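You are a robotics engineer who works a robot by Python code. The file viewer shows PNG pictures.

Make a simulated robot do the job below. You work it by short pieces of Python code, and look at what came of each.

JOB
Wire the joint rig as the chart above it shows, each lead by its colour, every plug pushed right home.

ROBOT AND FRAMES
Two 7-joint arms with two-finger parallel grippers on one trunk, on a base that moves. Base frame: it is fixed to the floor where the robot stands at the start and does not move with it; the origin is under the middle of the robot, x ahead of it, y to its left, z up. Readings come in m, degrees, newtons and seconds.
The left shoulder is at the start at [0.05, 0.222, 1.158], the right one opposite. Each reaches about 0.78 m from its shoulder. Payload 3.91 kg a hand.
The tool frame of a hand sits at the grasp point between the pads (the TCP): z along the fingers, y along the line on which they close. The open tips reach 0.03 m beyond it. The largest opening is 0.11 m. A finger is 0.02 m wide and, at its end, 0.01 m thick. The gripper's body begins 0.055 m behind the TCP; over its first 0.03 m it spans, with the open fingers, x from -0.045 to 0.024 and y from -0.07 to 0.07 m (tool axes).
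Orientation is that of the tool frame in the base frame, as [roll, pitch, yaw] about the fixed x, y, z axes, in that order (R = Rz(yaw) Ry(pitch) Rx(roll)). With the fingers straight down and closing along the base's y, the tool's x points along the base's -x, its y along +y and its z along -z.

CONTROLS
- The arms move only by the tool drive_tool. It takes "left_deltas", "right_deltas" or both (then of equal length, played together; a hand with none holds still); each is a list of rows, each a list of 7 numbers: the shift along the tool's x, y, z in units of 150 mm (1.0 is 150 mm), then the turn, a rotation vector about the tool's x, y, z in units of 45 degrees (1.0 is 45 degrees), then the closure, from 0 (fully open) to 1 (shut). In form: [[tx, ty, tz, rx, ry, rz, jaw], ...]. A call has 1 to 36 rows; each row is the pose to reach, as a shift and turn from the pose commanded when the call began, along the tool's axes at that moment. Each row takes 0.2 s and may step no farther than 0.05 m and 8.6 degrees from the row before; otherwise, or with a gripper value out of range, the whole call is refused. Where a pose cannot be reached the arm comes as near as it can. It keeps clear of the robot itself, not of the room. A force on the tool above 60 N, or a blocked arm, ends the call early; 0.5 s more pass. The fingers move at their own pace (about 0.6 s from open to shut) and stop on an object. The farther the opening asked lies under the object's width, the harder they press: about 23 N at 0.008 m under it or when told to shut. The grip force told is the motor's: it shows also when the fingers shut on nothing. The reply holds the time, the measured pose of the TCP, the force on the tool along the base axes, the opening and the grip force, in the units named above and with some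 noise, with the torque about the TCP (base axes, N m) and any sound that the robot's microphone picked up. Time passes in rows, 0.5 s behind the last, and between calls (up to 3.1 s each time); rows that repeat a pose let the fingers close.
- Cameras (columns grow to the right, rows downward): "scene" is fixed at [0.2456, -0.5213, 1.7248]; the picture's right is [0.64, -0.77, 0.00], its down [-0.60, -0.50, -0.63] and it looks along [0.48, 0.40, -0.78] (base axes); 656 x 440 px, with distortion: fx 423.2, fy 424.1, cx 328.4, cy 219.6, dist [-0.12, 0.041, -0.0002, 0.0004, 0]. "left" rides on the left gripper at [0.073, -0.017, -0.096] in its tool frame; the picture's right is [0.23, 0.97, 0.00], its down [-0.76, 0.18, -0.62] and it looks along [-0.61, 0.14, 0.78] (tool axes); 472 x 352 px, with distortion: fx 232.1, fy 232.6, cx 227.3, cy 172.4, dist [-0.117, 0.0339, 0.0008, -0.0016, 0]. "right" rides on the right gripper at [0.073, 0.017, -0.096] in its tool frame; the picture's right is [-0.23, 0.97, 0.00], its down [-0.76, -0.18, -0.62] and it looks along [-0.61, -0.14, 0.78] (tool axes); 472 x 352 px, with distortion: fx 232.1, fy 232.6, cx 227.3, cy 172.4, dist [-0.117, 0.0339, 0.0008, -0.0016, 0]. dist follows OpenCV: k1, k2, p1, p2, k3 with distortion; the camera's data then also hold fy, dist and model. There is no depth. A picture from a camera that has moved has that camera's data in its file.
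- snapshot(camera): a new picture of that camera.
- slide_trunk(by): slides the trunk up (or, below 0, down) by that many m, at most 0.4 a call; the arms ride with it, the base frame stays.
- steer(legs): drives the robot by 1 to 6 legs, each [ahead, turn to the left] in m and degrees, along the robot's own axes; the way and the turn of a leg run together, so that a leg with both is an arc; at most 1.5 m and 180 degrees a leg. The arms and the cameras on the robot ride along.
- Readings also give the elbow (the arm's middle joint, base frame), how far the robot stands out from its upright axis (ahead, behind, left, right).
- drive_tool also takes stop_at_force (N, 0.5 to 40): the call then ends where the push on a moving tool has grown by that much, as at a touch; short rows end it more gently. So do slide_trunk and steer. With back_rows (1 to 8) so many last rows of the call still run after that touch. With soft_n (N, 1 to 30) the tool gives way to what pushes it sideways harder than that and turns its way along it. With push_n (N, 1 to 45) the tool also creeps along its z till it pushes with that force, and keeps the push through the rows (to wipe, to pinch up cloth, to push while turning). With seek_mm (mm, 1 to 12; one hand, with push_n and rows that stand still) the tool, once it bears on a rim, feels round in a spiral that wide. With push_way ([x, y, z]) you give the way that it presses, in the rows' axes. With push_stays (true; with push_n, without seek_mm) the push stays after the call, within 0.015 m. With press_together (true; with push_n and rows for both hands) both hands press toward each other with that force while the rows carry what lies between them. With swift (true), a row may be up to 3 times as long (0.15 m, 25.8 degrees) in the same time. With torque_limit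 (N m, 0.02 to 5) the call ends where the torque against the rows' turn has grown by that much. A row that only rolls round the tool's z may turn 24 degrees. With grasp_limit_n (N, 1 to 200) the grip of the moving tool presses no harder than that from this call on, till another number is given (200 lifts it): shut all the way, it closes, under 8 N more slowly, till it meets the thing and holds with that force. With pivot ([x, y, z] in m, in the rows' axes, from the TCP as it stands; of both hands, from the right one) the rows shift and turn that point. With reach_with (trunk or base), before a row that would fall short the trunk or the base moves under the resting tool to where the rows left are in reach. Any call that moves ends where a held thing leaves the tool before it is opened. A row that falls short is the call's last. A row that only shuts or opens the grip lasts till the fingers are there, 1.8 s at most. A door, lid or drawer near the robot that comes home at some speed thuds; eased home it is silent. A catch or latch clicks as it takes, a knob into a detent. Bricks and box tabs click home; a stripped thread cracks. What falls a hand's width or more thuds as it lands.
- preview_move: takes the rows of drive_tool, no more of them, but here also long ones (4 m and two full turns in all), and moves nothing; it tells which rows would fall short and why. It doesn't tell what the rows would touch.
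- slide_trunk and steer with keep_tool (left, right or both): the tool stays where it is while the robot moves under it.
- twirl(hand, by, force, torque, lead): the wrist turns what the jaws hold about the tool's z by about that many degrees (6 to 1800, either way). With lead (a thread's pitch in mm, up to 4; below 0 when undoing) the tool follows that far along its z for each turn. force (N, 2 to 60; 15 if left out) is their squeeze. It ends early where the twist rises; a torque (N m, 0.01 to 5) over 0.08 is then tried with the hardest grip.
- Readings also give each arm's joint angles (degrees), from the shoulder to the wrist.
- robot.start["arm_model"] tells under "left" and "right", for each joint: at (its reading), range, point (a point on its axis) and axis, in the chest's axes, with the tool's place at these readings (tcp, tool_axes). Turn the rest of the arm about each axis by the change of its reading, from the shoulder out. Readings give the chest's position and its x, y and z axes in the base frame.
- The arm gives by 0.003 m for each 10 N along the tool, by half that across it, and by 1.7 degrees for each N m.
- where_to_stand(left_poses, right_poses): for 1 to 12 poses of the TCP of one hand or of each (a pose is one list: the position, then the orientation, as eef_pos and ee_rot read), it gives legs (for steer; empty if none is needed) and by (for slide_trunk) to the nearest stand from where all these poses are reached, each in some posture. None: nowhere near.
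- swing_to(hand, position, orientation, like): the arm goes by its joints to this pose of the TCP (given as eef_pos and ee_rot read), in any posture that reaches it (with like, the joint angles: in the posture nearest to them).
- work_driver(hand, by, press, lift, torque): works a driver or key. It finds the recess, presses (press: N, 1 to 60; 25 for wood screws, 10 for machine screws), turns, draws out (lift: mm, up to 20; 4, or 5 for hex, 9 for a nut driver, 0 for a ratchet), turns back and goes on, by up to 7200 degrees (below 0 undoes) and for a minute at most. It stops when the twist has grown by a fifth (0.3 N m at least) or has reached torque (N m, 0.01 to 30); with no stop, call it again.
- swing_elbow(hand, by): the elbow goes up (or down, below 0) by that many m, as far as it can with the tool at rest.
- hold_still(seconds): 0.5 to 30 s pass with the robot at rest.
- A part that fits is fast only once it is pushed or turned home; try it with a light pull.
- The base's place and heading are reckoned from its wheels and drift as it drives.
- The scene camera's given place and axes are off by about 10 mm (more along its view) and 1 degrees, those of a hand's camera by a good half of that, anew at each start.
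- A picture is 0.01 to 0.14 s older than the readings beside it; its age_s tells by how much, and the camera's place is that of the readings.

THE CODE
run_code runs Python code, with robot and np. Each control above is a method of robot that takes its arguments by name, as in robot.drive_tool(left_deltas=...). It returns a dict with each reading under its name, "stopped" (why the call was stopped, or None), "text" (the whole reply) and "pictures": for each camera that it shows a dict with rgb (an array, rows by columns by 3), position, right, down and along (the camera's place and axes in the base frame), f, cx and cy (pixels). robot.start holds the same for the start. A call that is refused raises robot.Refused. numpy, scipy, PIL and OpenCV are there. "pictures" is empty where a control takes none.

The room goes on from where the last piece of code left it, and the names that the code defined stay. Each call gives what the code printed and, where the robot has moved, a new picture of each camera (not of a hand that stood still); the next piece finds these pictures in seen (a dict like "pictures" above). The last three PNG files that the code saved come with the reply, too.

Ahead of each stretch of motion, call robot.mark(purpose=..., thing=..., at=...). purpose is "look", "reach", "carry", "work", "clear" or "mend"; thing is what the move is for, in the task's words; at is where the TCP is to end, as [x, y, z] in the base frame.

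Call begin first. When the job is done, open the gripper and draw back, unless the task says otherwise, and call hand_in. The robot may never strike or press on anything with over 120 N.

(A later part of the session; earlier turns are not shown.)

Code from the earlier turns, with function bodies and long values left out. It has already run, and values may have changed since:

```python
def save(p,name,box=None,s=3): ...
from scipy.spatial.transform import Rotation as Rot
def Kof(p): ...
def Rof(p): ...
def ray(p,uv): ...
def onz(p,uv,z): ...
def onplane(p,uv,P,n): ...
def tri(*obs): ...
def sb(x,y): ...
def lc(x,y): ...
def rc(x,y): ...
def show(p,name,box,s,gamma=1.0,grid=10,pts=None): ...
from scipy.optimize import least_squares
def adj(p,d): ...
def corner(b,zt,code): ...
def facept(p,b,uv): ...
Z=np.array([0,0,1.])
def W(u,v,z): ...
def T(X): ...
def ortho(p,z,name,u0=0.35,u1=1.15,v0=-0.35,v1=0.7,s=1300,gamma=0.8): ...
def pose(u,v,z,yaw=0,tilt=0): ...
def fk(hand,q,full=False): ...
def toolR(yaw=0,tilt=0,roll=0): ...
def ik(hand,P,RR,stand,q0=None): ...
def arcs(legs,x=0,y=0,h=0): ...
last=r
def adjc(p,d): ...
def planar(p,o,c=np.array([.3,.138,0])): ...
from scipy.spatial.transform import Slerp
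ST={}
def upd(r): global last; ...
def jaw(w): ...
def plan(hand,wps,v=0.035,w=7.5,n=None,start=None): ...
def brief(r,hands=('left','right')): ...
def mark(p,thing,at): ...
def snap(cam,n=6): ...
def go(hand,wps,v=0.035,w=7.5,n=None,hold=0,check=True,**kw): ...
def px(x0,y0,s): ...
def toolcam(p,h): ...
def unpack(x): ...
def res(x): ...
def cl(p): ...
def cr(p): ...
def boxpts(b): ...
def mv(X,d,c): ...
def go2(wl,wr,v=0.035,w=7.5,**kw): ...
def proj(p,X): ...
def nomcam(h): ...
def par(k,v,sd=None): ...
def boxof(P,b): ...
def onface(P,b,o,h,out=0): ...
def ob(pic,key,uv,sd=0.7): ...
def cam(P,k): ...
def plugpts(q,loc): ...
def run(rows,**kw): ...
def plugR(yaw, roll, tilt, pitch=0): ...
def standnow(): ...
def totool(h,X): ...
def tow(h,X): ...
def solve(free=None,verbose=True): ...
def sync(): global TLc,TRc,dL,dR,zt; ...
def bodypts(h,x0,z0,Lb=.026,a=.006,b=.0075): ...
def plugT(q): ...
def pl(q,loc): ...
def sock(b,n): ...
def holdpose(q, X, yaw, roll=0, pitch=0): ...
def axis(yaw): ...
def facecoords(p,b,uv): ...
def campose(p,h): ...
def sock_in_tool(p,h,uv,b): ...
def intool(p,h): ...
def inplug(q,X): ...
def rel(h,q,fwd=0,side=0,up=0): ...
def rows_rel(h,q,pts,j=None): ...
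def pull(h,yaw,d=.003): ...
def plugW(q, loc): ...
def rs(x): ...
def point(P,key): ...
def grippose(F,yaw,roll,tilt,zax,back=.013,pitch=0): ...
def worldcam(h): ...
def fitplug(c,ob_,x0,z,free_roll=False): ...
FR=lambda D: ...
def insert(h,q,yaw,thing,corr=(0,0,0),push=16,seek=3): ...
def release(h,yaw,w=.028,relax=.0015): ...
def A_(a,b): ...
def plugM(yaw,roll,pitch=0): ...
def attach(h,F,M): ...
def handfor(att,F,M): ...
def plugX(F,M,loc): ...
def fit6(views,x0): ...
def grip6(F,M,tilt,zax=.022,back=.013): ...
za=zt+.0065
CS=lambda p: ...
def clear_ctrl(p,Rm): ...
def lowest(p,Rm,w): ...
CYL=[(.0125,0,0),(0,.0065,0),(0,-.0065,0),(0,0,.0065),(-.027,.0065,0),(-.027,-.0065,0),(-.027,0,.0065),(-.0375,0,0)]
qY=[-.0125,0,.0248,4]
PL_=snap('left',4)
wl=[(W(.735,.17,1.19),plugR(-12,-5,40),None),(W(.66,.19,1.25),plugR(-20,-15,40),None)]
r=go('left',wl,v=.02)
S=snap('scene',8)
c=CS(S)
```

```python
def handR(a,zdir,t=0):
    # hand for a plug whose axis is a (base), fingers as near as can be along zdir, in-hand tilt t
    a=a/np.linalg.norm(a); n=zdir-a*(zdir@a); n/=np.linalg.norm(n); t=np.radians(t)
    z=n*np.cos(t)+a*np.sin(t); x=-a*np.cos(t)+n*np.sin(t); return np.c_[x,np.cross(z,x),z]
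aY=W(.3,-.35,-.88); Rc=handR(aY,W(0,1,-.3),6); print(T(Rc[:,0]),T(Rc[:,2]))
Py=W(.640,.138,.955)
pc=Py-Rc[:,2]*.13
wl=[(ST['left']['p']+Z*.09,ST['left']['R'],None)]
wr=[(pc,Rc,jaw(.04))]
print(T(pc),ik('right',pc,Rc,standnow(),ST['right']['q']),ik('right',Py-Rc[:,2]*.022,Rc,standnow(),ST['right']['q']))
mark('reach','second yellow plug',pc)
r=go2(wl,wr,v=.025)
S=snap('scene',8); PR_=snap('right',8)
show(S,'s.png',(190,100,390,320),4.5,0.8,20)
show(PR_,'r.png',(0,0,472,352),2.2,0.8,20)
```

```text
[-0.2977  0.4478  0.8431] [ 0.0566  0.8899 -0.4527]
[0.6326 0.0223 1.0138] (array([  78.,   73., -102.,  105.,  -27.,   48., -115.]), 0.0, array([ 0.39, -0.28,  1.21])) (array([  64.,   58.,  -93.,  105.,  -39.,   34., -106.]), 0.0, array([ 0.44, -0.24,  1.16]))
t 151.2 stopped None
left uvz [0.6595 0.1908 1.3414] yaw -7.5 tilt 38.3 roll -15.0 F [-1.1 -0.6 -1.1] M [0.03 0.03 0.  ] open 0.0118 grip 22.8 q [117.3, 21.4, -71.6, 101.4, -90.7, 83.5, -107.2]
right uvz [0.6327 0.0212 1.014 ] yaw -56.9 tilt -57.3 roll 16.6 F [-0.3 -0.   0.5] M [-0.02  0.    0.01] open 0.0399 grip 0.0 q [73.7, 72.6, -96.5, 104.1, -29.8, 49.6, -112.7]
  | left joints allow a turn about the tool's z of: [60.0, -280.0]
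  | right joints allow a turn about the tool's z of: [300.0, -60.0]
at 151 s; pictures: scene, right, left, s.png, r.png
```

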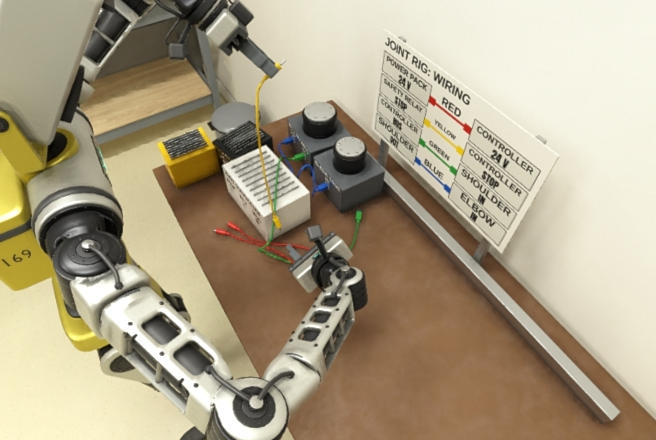

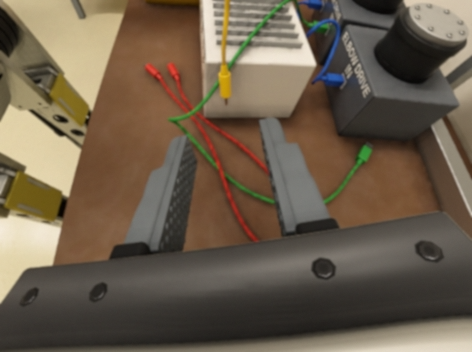

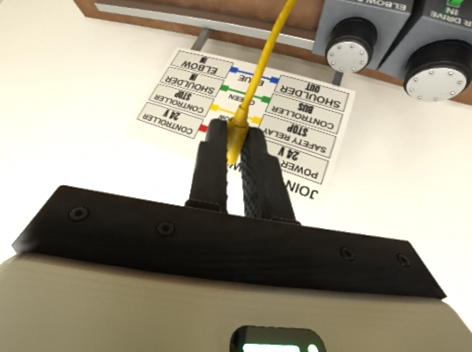

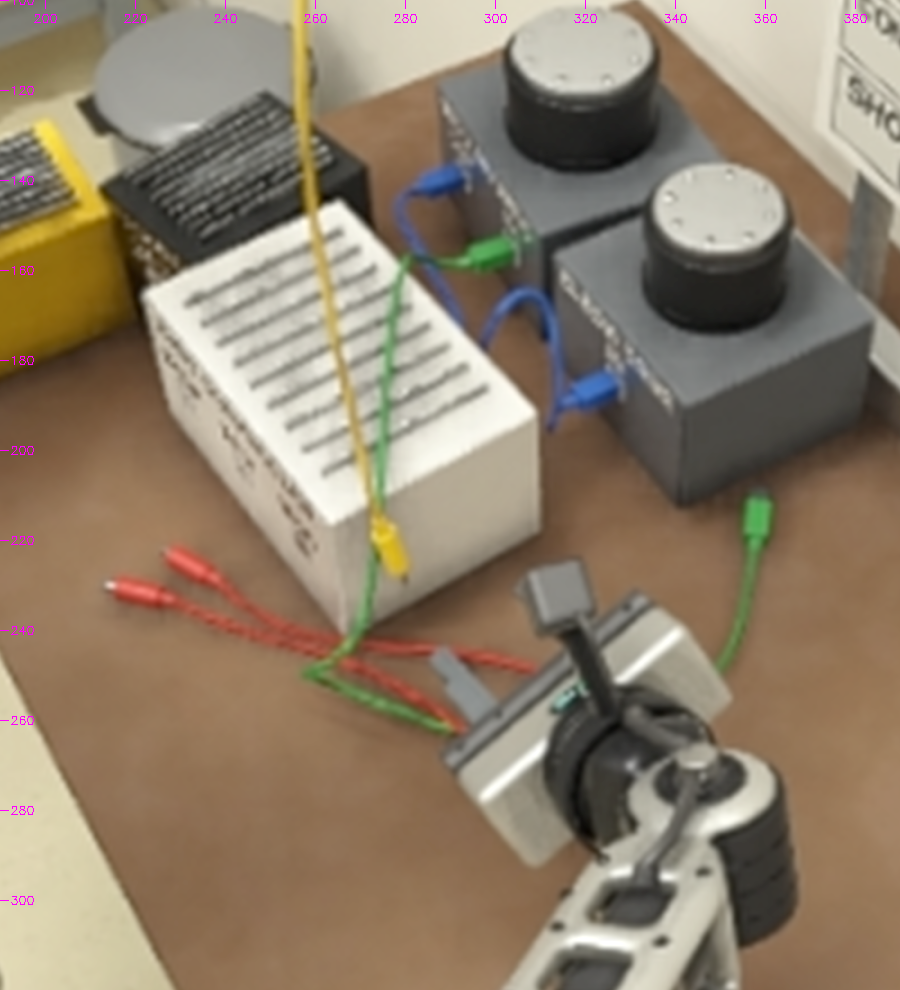

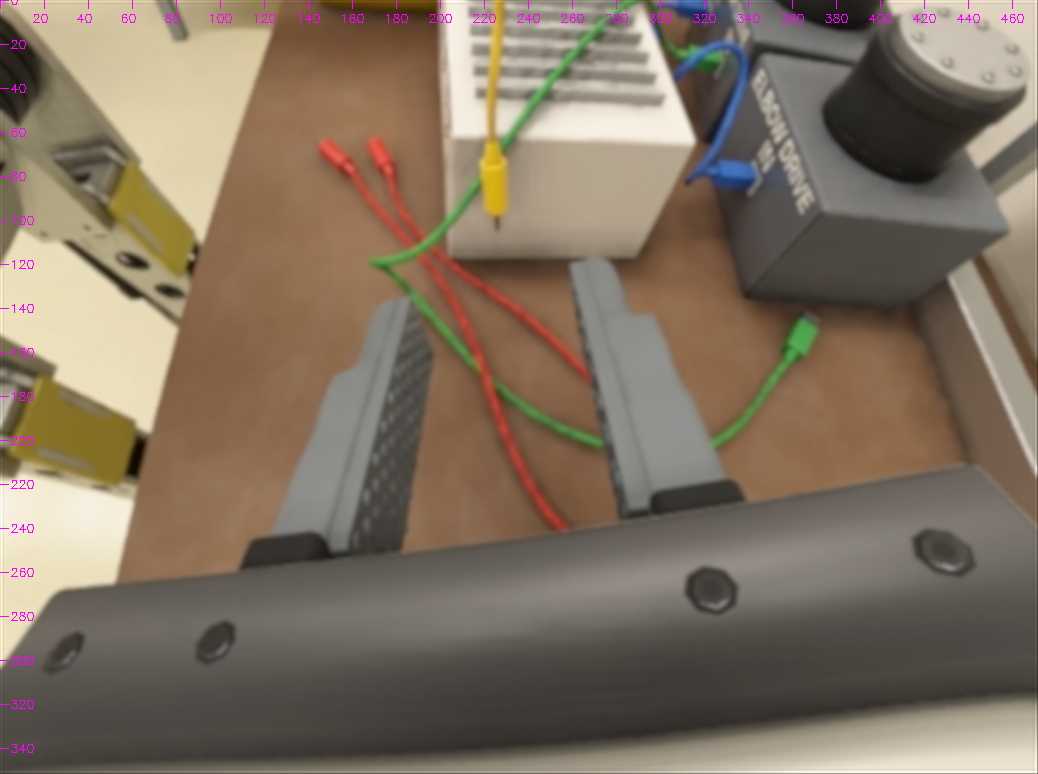

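```python
S=snap('scene',8); PR_=snap('right',8); R40=PR_; S40=S; W40=worldcam('right')
show(S,'s.png',(262,200,292,240),20,0.8,5)
show(PR_,'r.png',(205,45,245,110),14,0.8,5)
show(PR_,'r2.png',(345,130,385,175),18,0.8,5)
```

```text
at 151 s; pictures: s.png, r.png, r2.png
```

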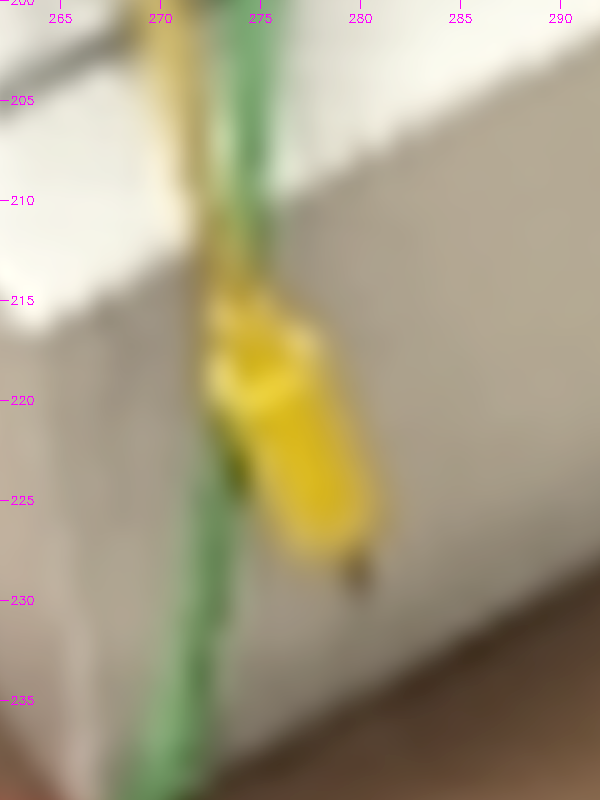

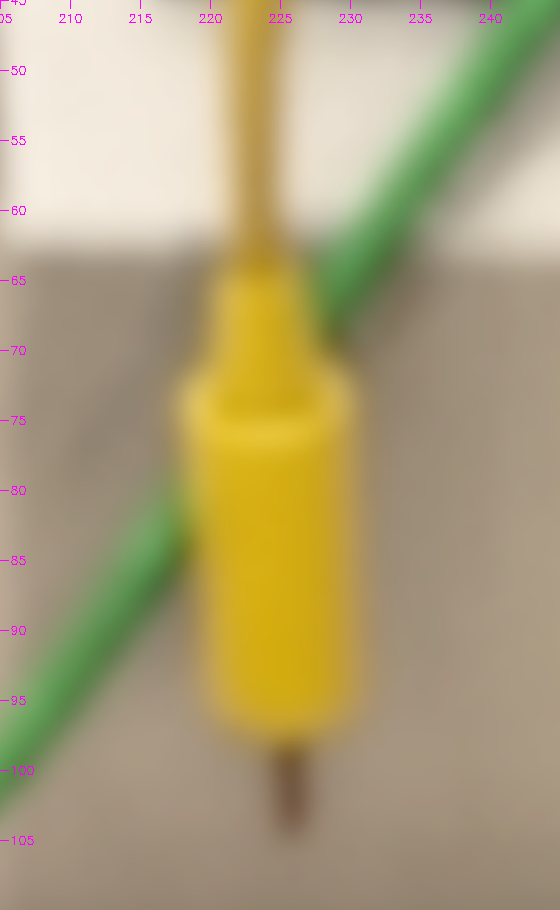

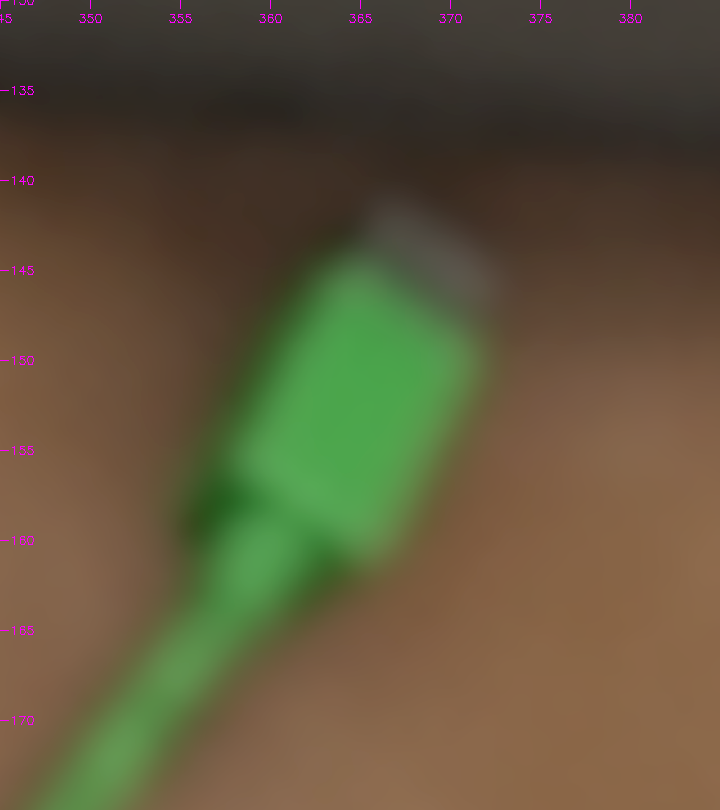

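```python
def dirv(al,be): return W(np.tan(np.radians(al)),np.tan(np.radians(be)),-1)/np.linalg.norm([np.tan(np.radians(al)),np.tan(np.radians(be)),1])
def fitround(views,x0,rad=.0063):
    def rs(x):
        F=W(*x[:3]); a=dirv(x[3],x[4]); r=[]
        for i,(c,ob_,wd,sg) in enumerate(views):
            off=W(*x[5:8]) if sg else 0
            r.append((proj(c,[F+off+a*o[0] for o in ob_])-[o[1] for o in ob_]).ravel()/.5)
            for s_,w_ in wd:
                X=F+a*s_; n=np.cross(a,X-c['position']); n/=np.linalg.norm(n); pp=proj(c,[X+n*rad,X-n*rad]); r.append([(np.linalg.norm(pp[0]-pp[1])-w_)/.5])
        return np.concatenate(r+[x[5:8]/.002])
    s=least_squares(rs,np.r_[x0,0,0,0],x_scale=[.001]*3+[1]*2+[.001]*3); cov=np.linalg.inv(s.jac.T@s.jac); print('fit',s.x,'sd',np.sqrt(np.diag(cov))[:5],'res',(s.fun*.5).round(1)); return W(*s.x[:3]),dirv(*s.x[3:5])
vR=(W40,[(-.0375,(223.5,64)),(-.027,(224.1,73.6)),(0,(225.2,95)),(.0125,(225.8,104.7))],[(-.027,12.3)],0)
vS=(CS(S40),[(-.0375,(274,215)),(-.027,(275.2,218)),(0,(278.2,225.5)),(.0125,(280,229.8))],[],1)
Fy2,aY=fitround([vR,vS],[.63,.14,.95,15,-10])
print(T(aY),totool('right',Fy2),ST['right']['R'].T@aY)
```

```text
fit [  0.6424   0.1655   0.9117   7.1277 -14.9263  -0.0048  -0.0003  -0.0017] sd [0.0005 0.0037 0.0039 0.7467 2.0912] res [-0.   0.2 -0.1 -0.1 -0.1  0.3 -0.2 -0.3 -0.5 -0.1 -0.3  0.1 -0.1  0.4  0.3  0.2 -0.3 -1.2 -0.1 -0.4]
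[ 0.12   -0.2557 -0.9593] [[-0.0244 -0.0076  0.1746]] [-0.9588 -0.1851  0.2157]
at 151 s; pictures: none, as the robot has not moved
```

```python
cS=CS(S40)
gs=np.array([(275,195),(274.5,205),(273,225),(271,236),(267,243),(258,249)],float)
gs_f=np.vstack([np.linspace(gs[i],gs[i+1],20) for i in range(len(gs)-1)])
for uv in[(233,61),(214,88),(199,108),(188,116),(171,119)]:
    best=min((tri((W40,uv),(cS,g)) for g in gs_f),key=lambda x:sum(x[1])); print(uv,T(best[0]),best[1])
Rc=handR(aY,W(0.1,1,-.3),6); print(T(Rc[:,0]),T(Rc[:,1]),T(Rc[:,2]))
for dz in(0,.03):
    pcatch=Fy2+Z*dz-aY*.0145-Rc@np.array([.0016,0,.021])
    print(T(pcatch),[T(pcatch+Rc@np.array(x)).round(3) for x in[(-.045,-.06,-.055),(-.045,.06,-.055),(-.009,-.03,.028),(-.009,.03,.028)]])
print(ik('left',ST['left']['p']+Z*.03,ST['left']['R'],standnow(),ST['left']['q']))
```

```text
(233, 61) [0.6526 0.2161 0.9188] [0.0005, 0.0005]
(214, 88) [0.6294 0.1793 0.9079] [0.0003, 0.0003]
(199, 108) [0.6124 0.1595 0.8949] [0.0002, 0.0002]
(188, 116) [0.5993 0.1527 0.8872] [0.0001, 0.0001]
(171, 119) [0.5797 0.1461 0.8891] [0.0, 0.0]
[-0.1099  0.3552  0.9283] [ 0.9887 -0.0572  0.1389] [ 0.1024  0.933  -0.3449]
[0.6386 0.149  0.9314] [array([0.579, 0.085, 0.9  ]), array([0.697, 0.078, 0.917]), array([0.613, 0.174, 0.909]), array([0.672, 0.17 , 0.918])]
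[0.6386 0.149  0.9614] [array([0.579, 0.085, 0.93 ]), array([0.697, 0.078, 0.947]), array([0.613, 0.174, 0.939]), array([0.672, 0.17 , 0.948])]
(array([ 120.,   20.,  -70.,   96.,  -88.,   86., -110.]), 0.0, array([0.54, 0.53, 1.39]))
at 151 s; pictures: none, as the robot has not moved
```

```python
pcatch=Fy2+Z*.03-aY*.0145-Rc@np.array([.0016,0,.021]); pc=pcatch-Rc[:,2]*.04
mark('reach','second yellow plug',pcatch)
wl=[(ST['left']['p']+Z*.03,ST['left']['R'],None)]
r=go2(wl,[(pc,Rc,jaw(.036))],v=.02)
S=snap('scene',6); PR_=snap('right',8); R41=PR_; W41=worldcam('right')
show(PR_,'r0.png',(0,0,472,352),2.2,0.8,20)
pts=proj(W41,[Fy2+Z*.03+aY*s for s in(-.0375,-.027,0,.0125)])
show(PR_,'r.png',(190,65,260,160),10,0.8,5,pts=pts)
```

```text
t 153.2 stopped None
left uvz [0.6596 0.1911 1.3689] yaw -7.5 tilt 38.3 roll -15.0 F [-0.3 -0.6 -0.9] M [-0.03 -0.    0.01] open 0.0118 grip 23.2 q [119.9, 19.8, -69.9, 96.3, -88.3, 85.9, -110.0]
right uvz [0.6343 0.1123 0.9754] yaw -72.1 tilt -68.2 roll 8.2 F [ 0.1 -0.7 -0.1] M [-0.02 -0.01 -0.01] open 0.0366 grip 0.0 q [63.2, 60.6, -94.9, 104.9, -22.9, 33.2, -110.7]
  | left joints allow a turn about the tool's z of: [60.0, -280.0]
  | right joints allow a turn about the tool's z of: [330.0, -80.0]
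at 153 s; pictures: scene, right, left, r0.png, r.png
```

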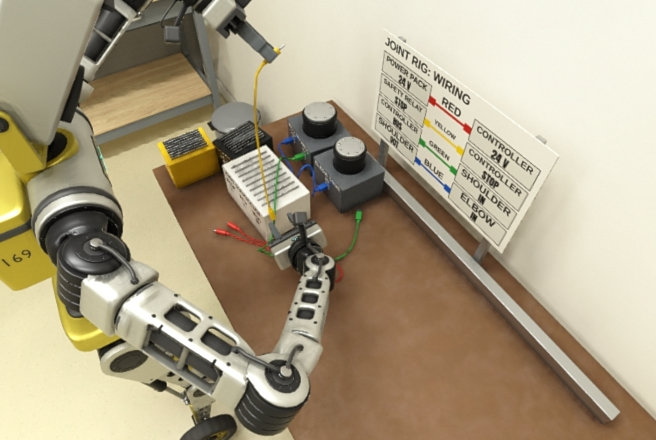

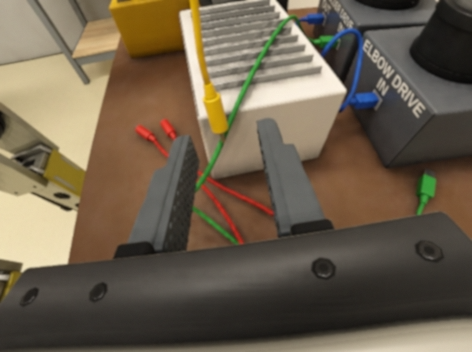

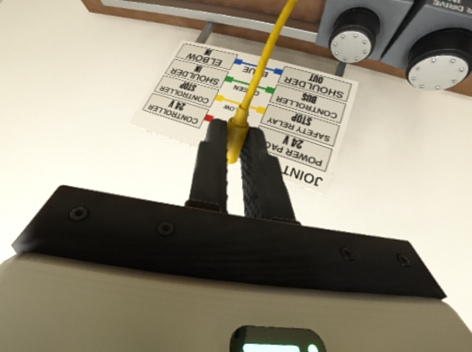

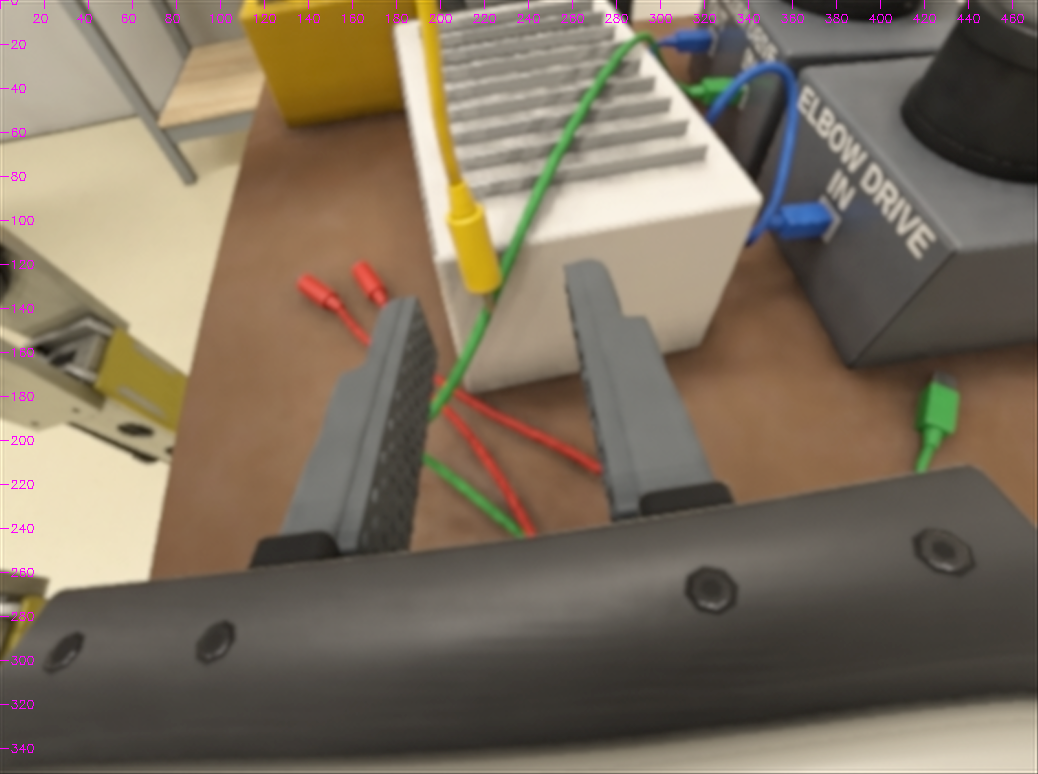

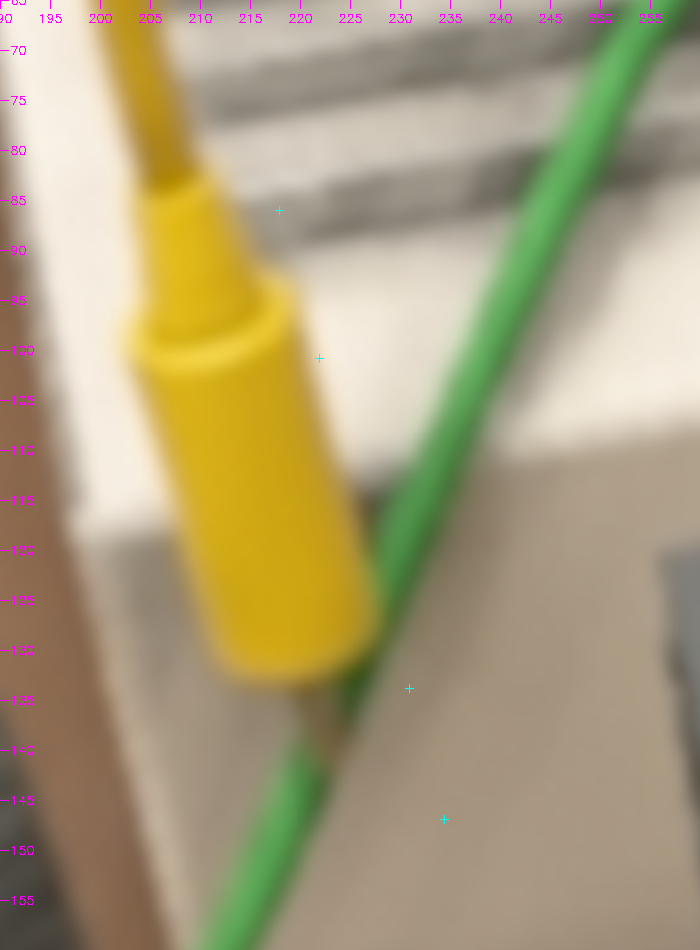

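```python
show(S,'s.png',(255,190,290,235),18,0.8,5)
vR=(W41,[(-.0375,(207.2,83)),(-.027,(211,96.5)),(0,(219.5,128.8)),(.0125,(223.2,142))],[(-.027,17.7),(0,16.6)],0)
Fy2b,aYb=fitround([vR],[.63,.165,.94,7,-15])
print(T(aYb),totool('right',Fy2b),ST['right']['R'].T@aYb)
```

```text
fit [  0.6349   0.1774   0.9355   5.7182 -17.5987   0.       0.       0.    ] sd [0.0002 0.002  0.0022 0.5964 2.4859] res [-0.  -0.3 -0.   0.3  0.1  0.1 -0.1 -0.1  0.1 -0.4  0.   0.   0. ]
[ 0.095  -0.301  -0.9489] [[-0.0138 -0.0088  0.0749]] [-0.9982 -0.0222  0.0553]
at 153 s; pictures: s.png
```

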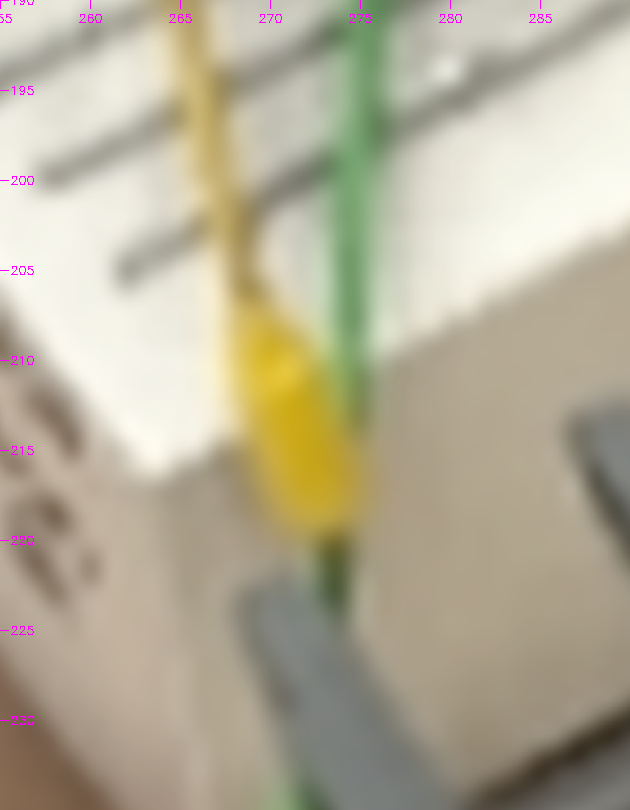

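```python
cS=CS(S); cS2=dict(cS); cS2['position']=cS['position']-W(-.0048,-.0003,-.0017)
Fy2b,aYb=fitround([vR,(cS2,[(-.027,(270.5,209.7)),(0,(272.8,217.3))],[],1)],[.63,.165,.94,7,-15])
Rc=handR(aYb,W(0.1,1,-.3),6)
pcatch=Fy2b-aYb*.015-Rc@np.array([.0016,0,.021]); print(T(pcatch),[T(pcatch+Rc@np.array(x)).round(3) for x in[(-.009,-.024,.028),(-.009,.024,.028)]])
mark('reach','second yellow plug',pcatch)
r=go('right',[(pcatch-Rc[:,2]*.028,Rc,jaw(.034)),(pcatch,Rc,jaw(.03))],v=.014)
PR_=snap('right',6); W42=worldcam('right')
pts=proj(W42,[Fy2b+aYb*s for s in(-.0375,-.027,0,.0125)])
show(PR_,'r.png',(185,90,275,200),9,0.8,5,pts=pts)
```

```text
fit [  0.6349   0.176    0.9371   5.5006 -15.5707   0.0005  -0.0002  -0.0001] sd [0.0002 0.0018 0.0019 0.561  2.0024] res [ 0.  -0.3  0.   0.4  0.1  0.1 -0.1 -0.3  0.4 -0.2 -0.5 -0.4  0.5  0.4  0.1 -0.1 -0. ]
[0.6315 0.1599 0.9575] [array([0.611, 0.184, 0.936]), array([0.659, 0.181, 0.942])]
t 155.2 stopped None
right uvz [0.6314 0.1602 0.9572] yaw -77.9 tilt -68.1 roll 6.3 F [ 0.4 -0.9  0.6] M [ 0.01 -0.03 -0.02] open 0.0304 grip 0.1 q [65.1, 53.3, -99.8, 105.5, -22.7, 24.4, -108.2]
  | right joints allow a turn about the tool's z of: [340.0, -90.0]
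at 155 s; pictures: scene, right, r.png
```

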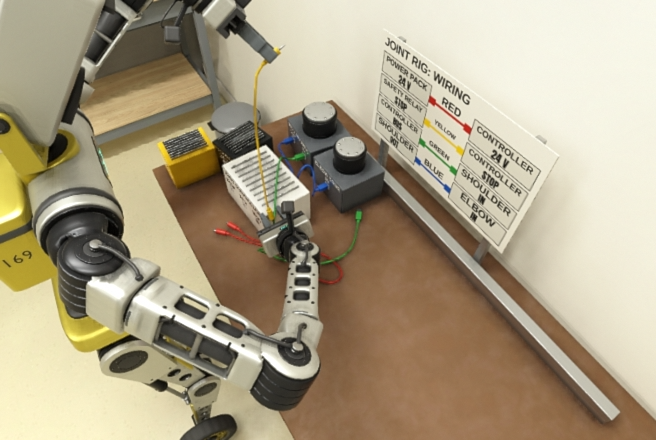

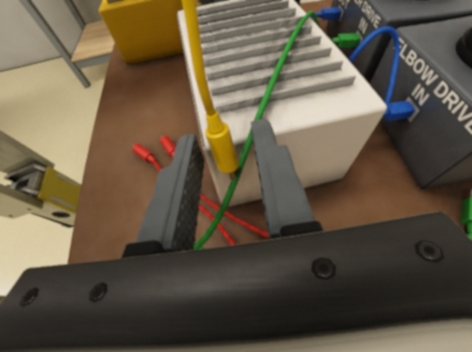

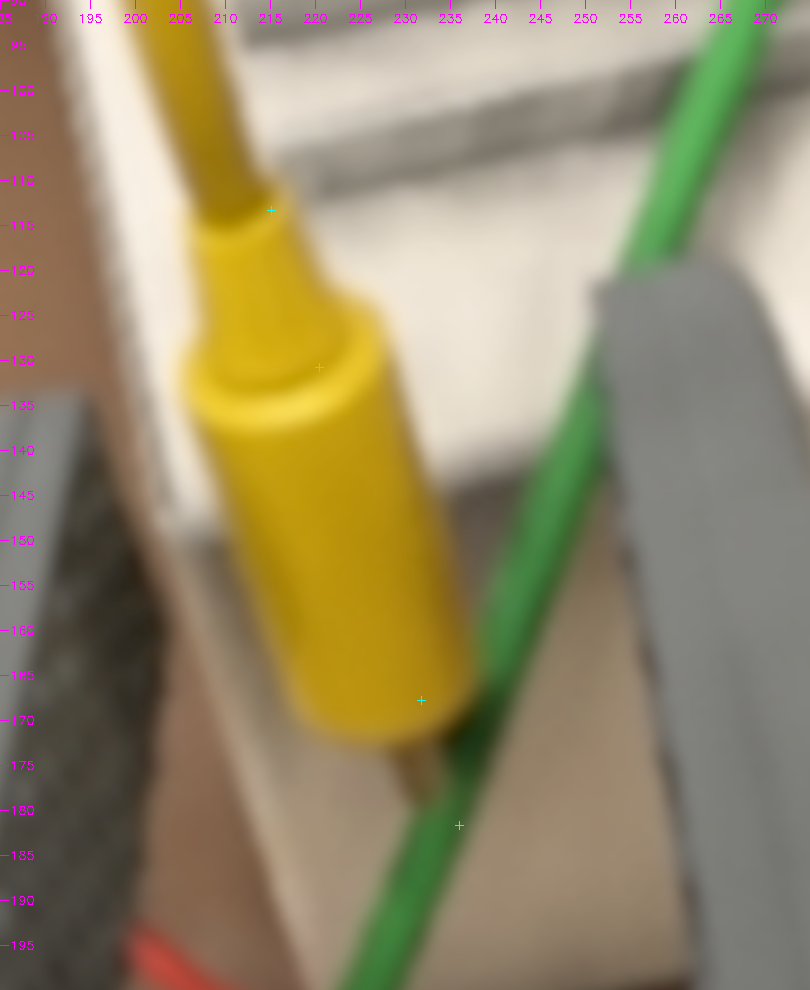

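```python
r=run({'right':[[0,0,0,0,0,0,1.0]]*2})
PR_=snap('right',8); R43=PR_
qY2=[-.0130,0,.022,6]
show(PR_,'r.png',(190,95,270,195),10,0.8,5,pts=proj(TRc,pl(qY2,CYL)))
```

```text
t 156.0 stopped None
right uvz [0.6316 0.1603 0.9582] yaw -78.0 tilt -68.1 roll 6.3 F [ 0.  -1.3 -0.6] M [0.03 0.   0.02] open 0.0115 grip 23.2 q [65.0, 53.4, -99.8, 105.5, -22.7, 24.5, -108.2]
  | right joints allow a turn about the tool's z of: [340.0, -90.0]
at 156 s; pictures: scene, right, r.png
```

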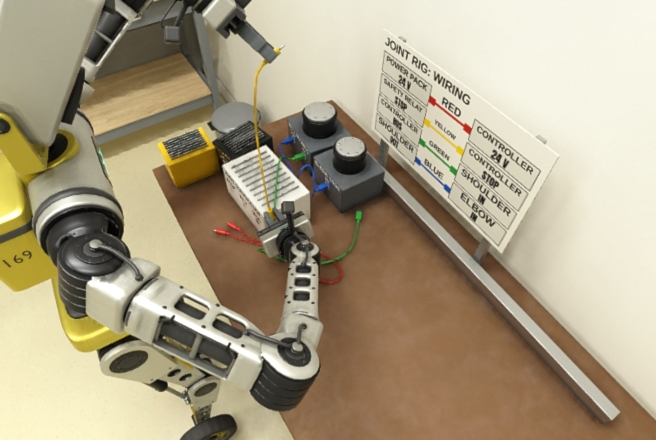

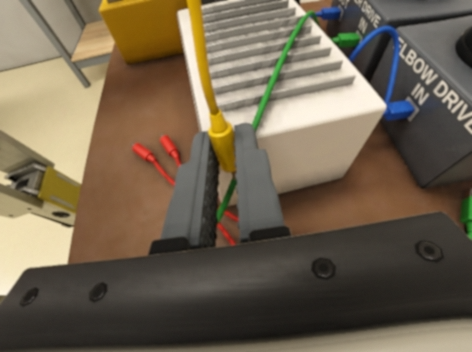

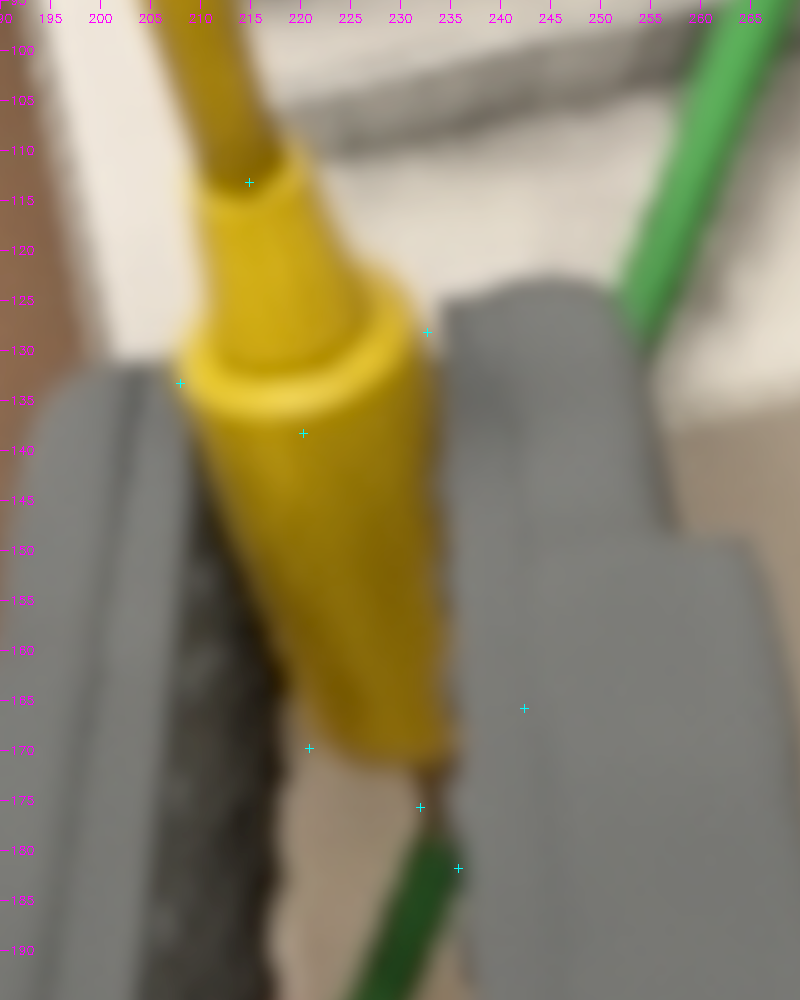

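```python
qY2=[-.0118,0,.0222,9]
Xt,yt=sock('ctrl2','STOP'); Xr,yr=sock('relay','RELAY'); print(T(Xt),yt,T(Xr),yr)
pL3,RL3=holdpose(qY,Xr-axis(yr)*.03+Z*.055,yr,-8)
pR3,RR3=holdpose(qY2,Xt-axis(yt)*.03+Z*.055,yt,0)
def sl(Ra,Rb,f): return Slerp([0,1],Rot.from_matrix(np.array([Ra,Rb])))(f).as_matrix()
RL0,RR0=ST['left']['R'],ST['right']['R']
wl=[(W(.615,.29,1.29),sl(RL0,RL3,.25),None),(W(.51,.47,1.12),sl(RL0,RL3,.7),None),(pL3,RL3,None)]
wr=[(W(.595,.18,1.0),sl(RR0,RR3,.25),None),(W(.555,.29,1.0),sl(RR0,RR3,.72),None),(pR3,RR3,None)]
a=plan('left',wl,v=.03); b=plan('right',wr,v=.03); n=max(len(a),len(b)); a=plan('left',wl,v=.03,n=n); b=plan('right',wr,v=.03,n=n); print(len(a),len(b))
def poses(h,rows):
    p0,R0=ST[h]['p'],ST[h]['R']; return [(p0+R0@np.array(x[:3])*.15,R0@Rot.from_rotvec(np.radians(np.array(x[3:6])*45)).as_matrix()) for x in rows]
for (pa,Ra),(pb,Rb) in zip(poses('left',a),poses('right',b)):
    ea=pa+Ra@pl(qY,[(-.0375,0,0)])[0]; eb=pb+Rb@pl(qY2,[(-.0375,0,0)])[0]; tb=pb+Rb@pl(qY2,[(.0125,0,0)])[0]
    print(T(pa).round(3),T(tb).round(3),round(np.linalg.norm(ea-eb),3),round(np.linalg.norm(pa-Ra[:,2]*.2-pb+Rb[:,2]*.2),3))
print(robot.preview_move(left_deltas=a,right_deltas=b)['text'])
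```

```text
[0.6063 0.3785 0.8679] 3.684406961630344 [0.4814 0.5609 0.8679] -0.24473825779886257
23 23
[0.655 0.202 1.361] [0.632 0.174 0.932] 0.35 0.565
[0.646 0.223 1.345] [0.625 0.175 0.942] 0.325 0.547
[0.637 0.244 1.328] [0.619 0.177 0.952] 0.303 0.528
[0.627 0.265 1.311] [0.613 0.18  0.96 ] 0.283 0.511
[0.617 0.285 1.294] [0.608 0.183 0.966] 0.267 0.496
[0.607 0.306 1.277] [0.603 0.187 0.968] 0.256 0.484
[0.596 0.326 1.26 ] [0.599 0.192 0.968] 0.248 0.473
[0.585 0.346 1.243] [0.595 0.199 0.968] 0.241 0.461
[0.574 0.367 1.225] [0.591 0.208 0.968] 0.235 0.448
[0.562 0.387 1.208] [0.587 0.217 0.969] 0.23 0.434
[0.551 0.406 1.19 ] [0.583 0.228 0.969] 0.225 0.419
[0.539 0.425 1.172] [0.58 0.24 0.97] 0.22 0.403
[0.528 0.442 1.153] [0.578 0.252 0.971] 0.216 0.386
[0.517 0.459 1.134] [0.576 0.264 0.971] 0.212 0.369
[0.507 0.475 1.114] [0.576 0.277 0.972] 0.208 0.352
[0.497 0.489 1.092] [0.576 0.289 0.973] 0.206 0.335
[0.486 0.503 1.07 ] [0.577 0.302 0.972] 0.207 0.319
[0.476 0.517 1.048] [0.579 0.316 0.967] 0.209 0.304
[0.467 0.53  1.024] [0.581 0.33  0.958] 0.212 0.289
[0.457 0.542 1.   ] [0.583 0.345 0.948] 0.216 0.275
[0.447 0.553 0.975] [0.585 0.36  0.936] 0.22 0.26
[0.44  0.561 0.956] [0.588 0.372 0.927] 0.223 0.249
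[0.437 0.564 0.947] [0.589 0.377 0.923] 0.225 0.243
left hand would fall short: row 13, 14, 15, 16, 17, 18, 19, 20, 21, 22, 23 (row 13: joint 4 at its end (1 is at the shoulder); short by 0.02 m and 1.0 degrees; the last pose is in reach with the trunk moved by -0.25 m; with reach_with the robot looks for a place from which the rows are in reach)
at 156 s; pictures: scene
```

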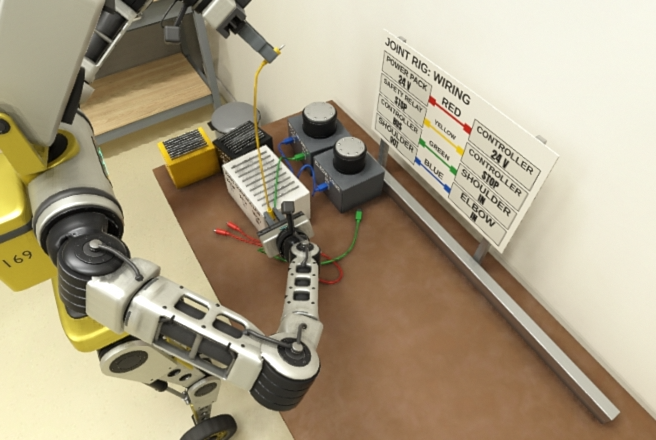

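```python
def mk(wl,wr,v=.03):
    a=plan('left',wl,v=v); b=plan('right',wr,v=v); n=max(len(a),len(b)); return plan('left',wl,v=v,n=n),plan('right',wr,v=v,n=n)
for lean,hz,so in[(-15,.03,.028),(-15,0,.021),(-20,.04,.028),(-10,0,.021),(-25,.04,.028)]:
    pL3,RL3=holdpose(qY,Xr-axis(yr)*so+Z*hz,yr,lean)
    wl=[(W(.65,.33,1.27),plugR(-12,-22,28),None),(W(.57,.53,1.09),plugR(-4,-25,10),None),(W(.455,.575,.985),plugR(0,-25,5),None),(pL3,RL3,None)]
    a,b=mk(wl,wr); print(lean,hz,len(a),robot.preview_move(left_deltas=a,right_deltas=b)['text'])
    print('   ',ik('left',pL3,RL3,standnow(),[40,100,-88,135,-120,40,-130]))
```

```text
-15 0.03 25 every row is in reach
    (array([  40.,  110.,  -87.,  138., -100.,   38., -152.]), 0.0, array([0.25, 0.74, 1.3 ]))
-15 0 26 every row is in reach
    (array([  38.,  104.,  -89.,  133., -106.,   36., -148.]), 0.0, array([0.27, 0.74, 1.27]))
-20 0.04 25 every row is in reach
    (array([  46.,  112.,  -90.,  135.,  -87.,   38., -165.]), 0.0, array([0.23, 0.73, 1.3 ]))
-10 0 26 every row is in reach
    (array([  39.,  102.,  -88.,  136., -117.,   41., -137.]), 0.0, array([0.27, 0.74, 1.27]))
-25 0.04 25 every row is in reach
    (array([ 102.,  123., -129.,  132.,  -90.,   65., -172.]), 1.3, array([0.16, 0.71, 1.19]))
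at 156 s; pictures: scene
```

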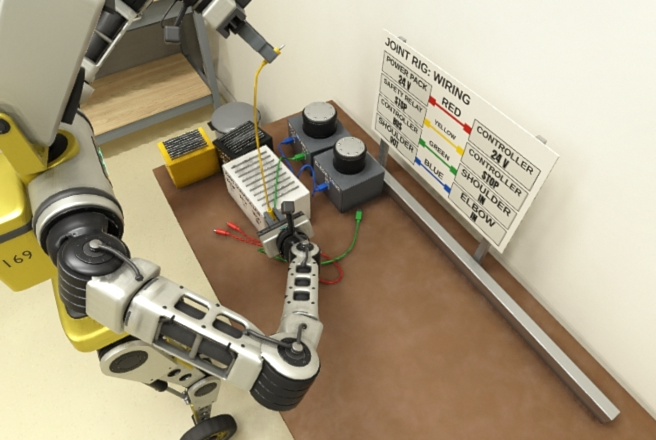

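```python
pL3,RL3=holdpose(qY,Xr-axis(yr)*.03+Z*.03,yr,-15)
wl=[(W(.65,.33,1.27),plugR(-12,-22,28),None),(W(.57,.53,1.09),plugR(-4,-25,10),None),(W(.452,.575,.987),plugR(0,-23,5),None),(pL3,RL3,None)]
pR3,RR3=holdpose(qY2,Xt-axis(yt)*.03+Z*.035,yt,0)
wr=[(W(.595,.18,1.0),sl(RR0,RR3,.25),None),(W(.555,.30,1.0),sl(RR0,RR3,.72),None),(pR3,RR3,None)]
a,b=mk(wl,wr); ok=True
for (pa,Ra),(pb,Rb) in zip(poses('left',a),poses('right',b)):
    ea=pa+Ra@pl(qY,[(-.0375,0,0)])[0]; eb=pb+Rb@pl(qY2,[(-.0375,0,0)])[0]; ta=T(pa+Ra@pl(qY,[(.0125,0,0)])[0]); tb=T(pb+Rb@pl(qY2,[(.0125,0,0)])[0])
    d=np.linalg.norm(ea-eb); 
    if d>.36 or (ta[0]>.474 and ta[2]<.945) or (tb[0]>.598 and tb[1]>.19 and tb[2]<.95): ok=False; print('!',ta,tb,d)
t=robot.preview_move(left_deltas=a,right_deltas=b)['text']; print(t,ok)
if ok and t.startswith('every'):
    mark('carry','yellow lead to safety relay STOP and controller STOP',pL3)
    r=run({'left':a,'right':b})
    S=snap('scene',6); PR_=snap('right',8); PL_=snap('left',8)
    show(S,'s.png',(120,100,320,280),5,0.8,20)
    show(PL_,'l.png',(0,0,472,352),2.2,0.8,20)
    show(PR_,'r.png',(0,0,472,352),2.2,0.8,20)
```

```text
every row is in reach True
t 161.5 stopped None
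left uvz [0.4369 0.5656 0.9217] yaw 0.6 tilt 3.7 roll -15.0 F [0.4 0.  0. ] M [ 0.01 -0.03 -0.01] open 0.0118 grip 22.7 q [67.4, 111.1, -108.3, 137.8, -102.0, 47.5, -154.5]
right uvz [0.5604 0.3742 0.9242] yaw 3.4 tilt 9.0 roll -0.1 F [-0.6  0.2  0.5] M [0. 0. 0.] open 0.0115 grip 23.3 q [100.5, -23.5, -122.3, 85.0, -85.2, 56.7, -77.7]
  | left joints allow a turn about the tool's z of: [20.0, -330.0]
  | right joints allow a turn about the tool's z of: [250.0, -90.0]
at 161 s; pictures: scene, right, left, s.png, l.png, r.png
```

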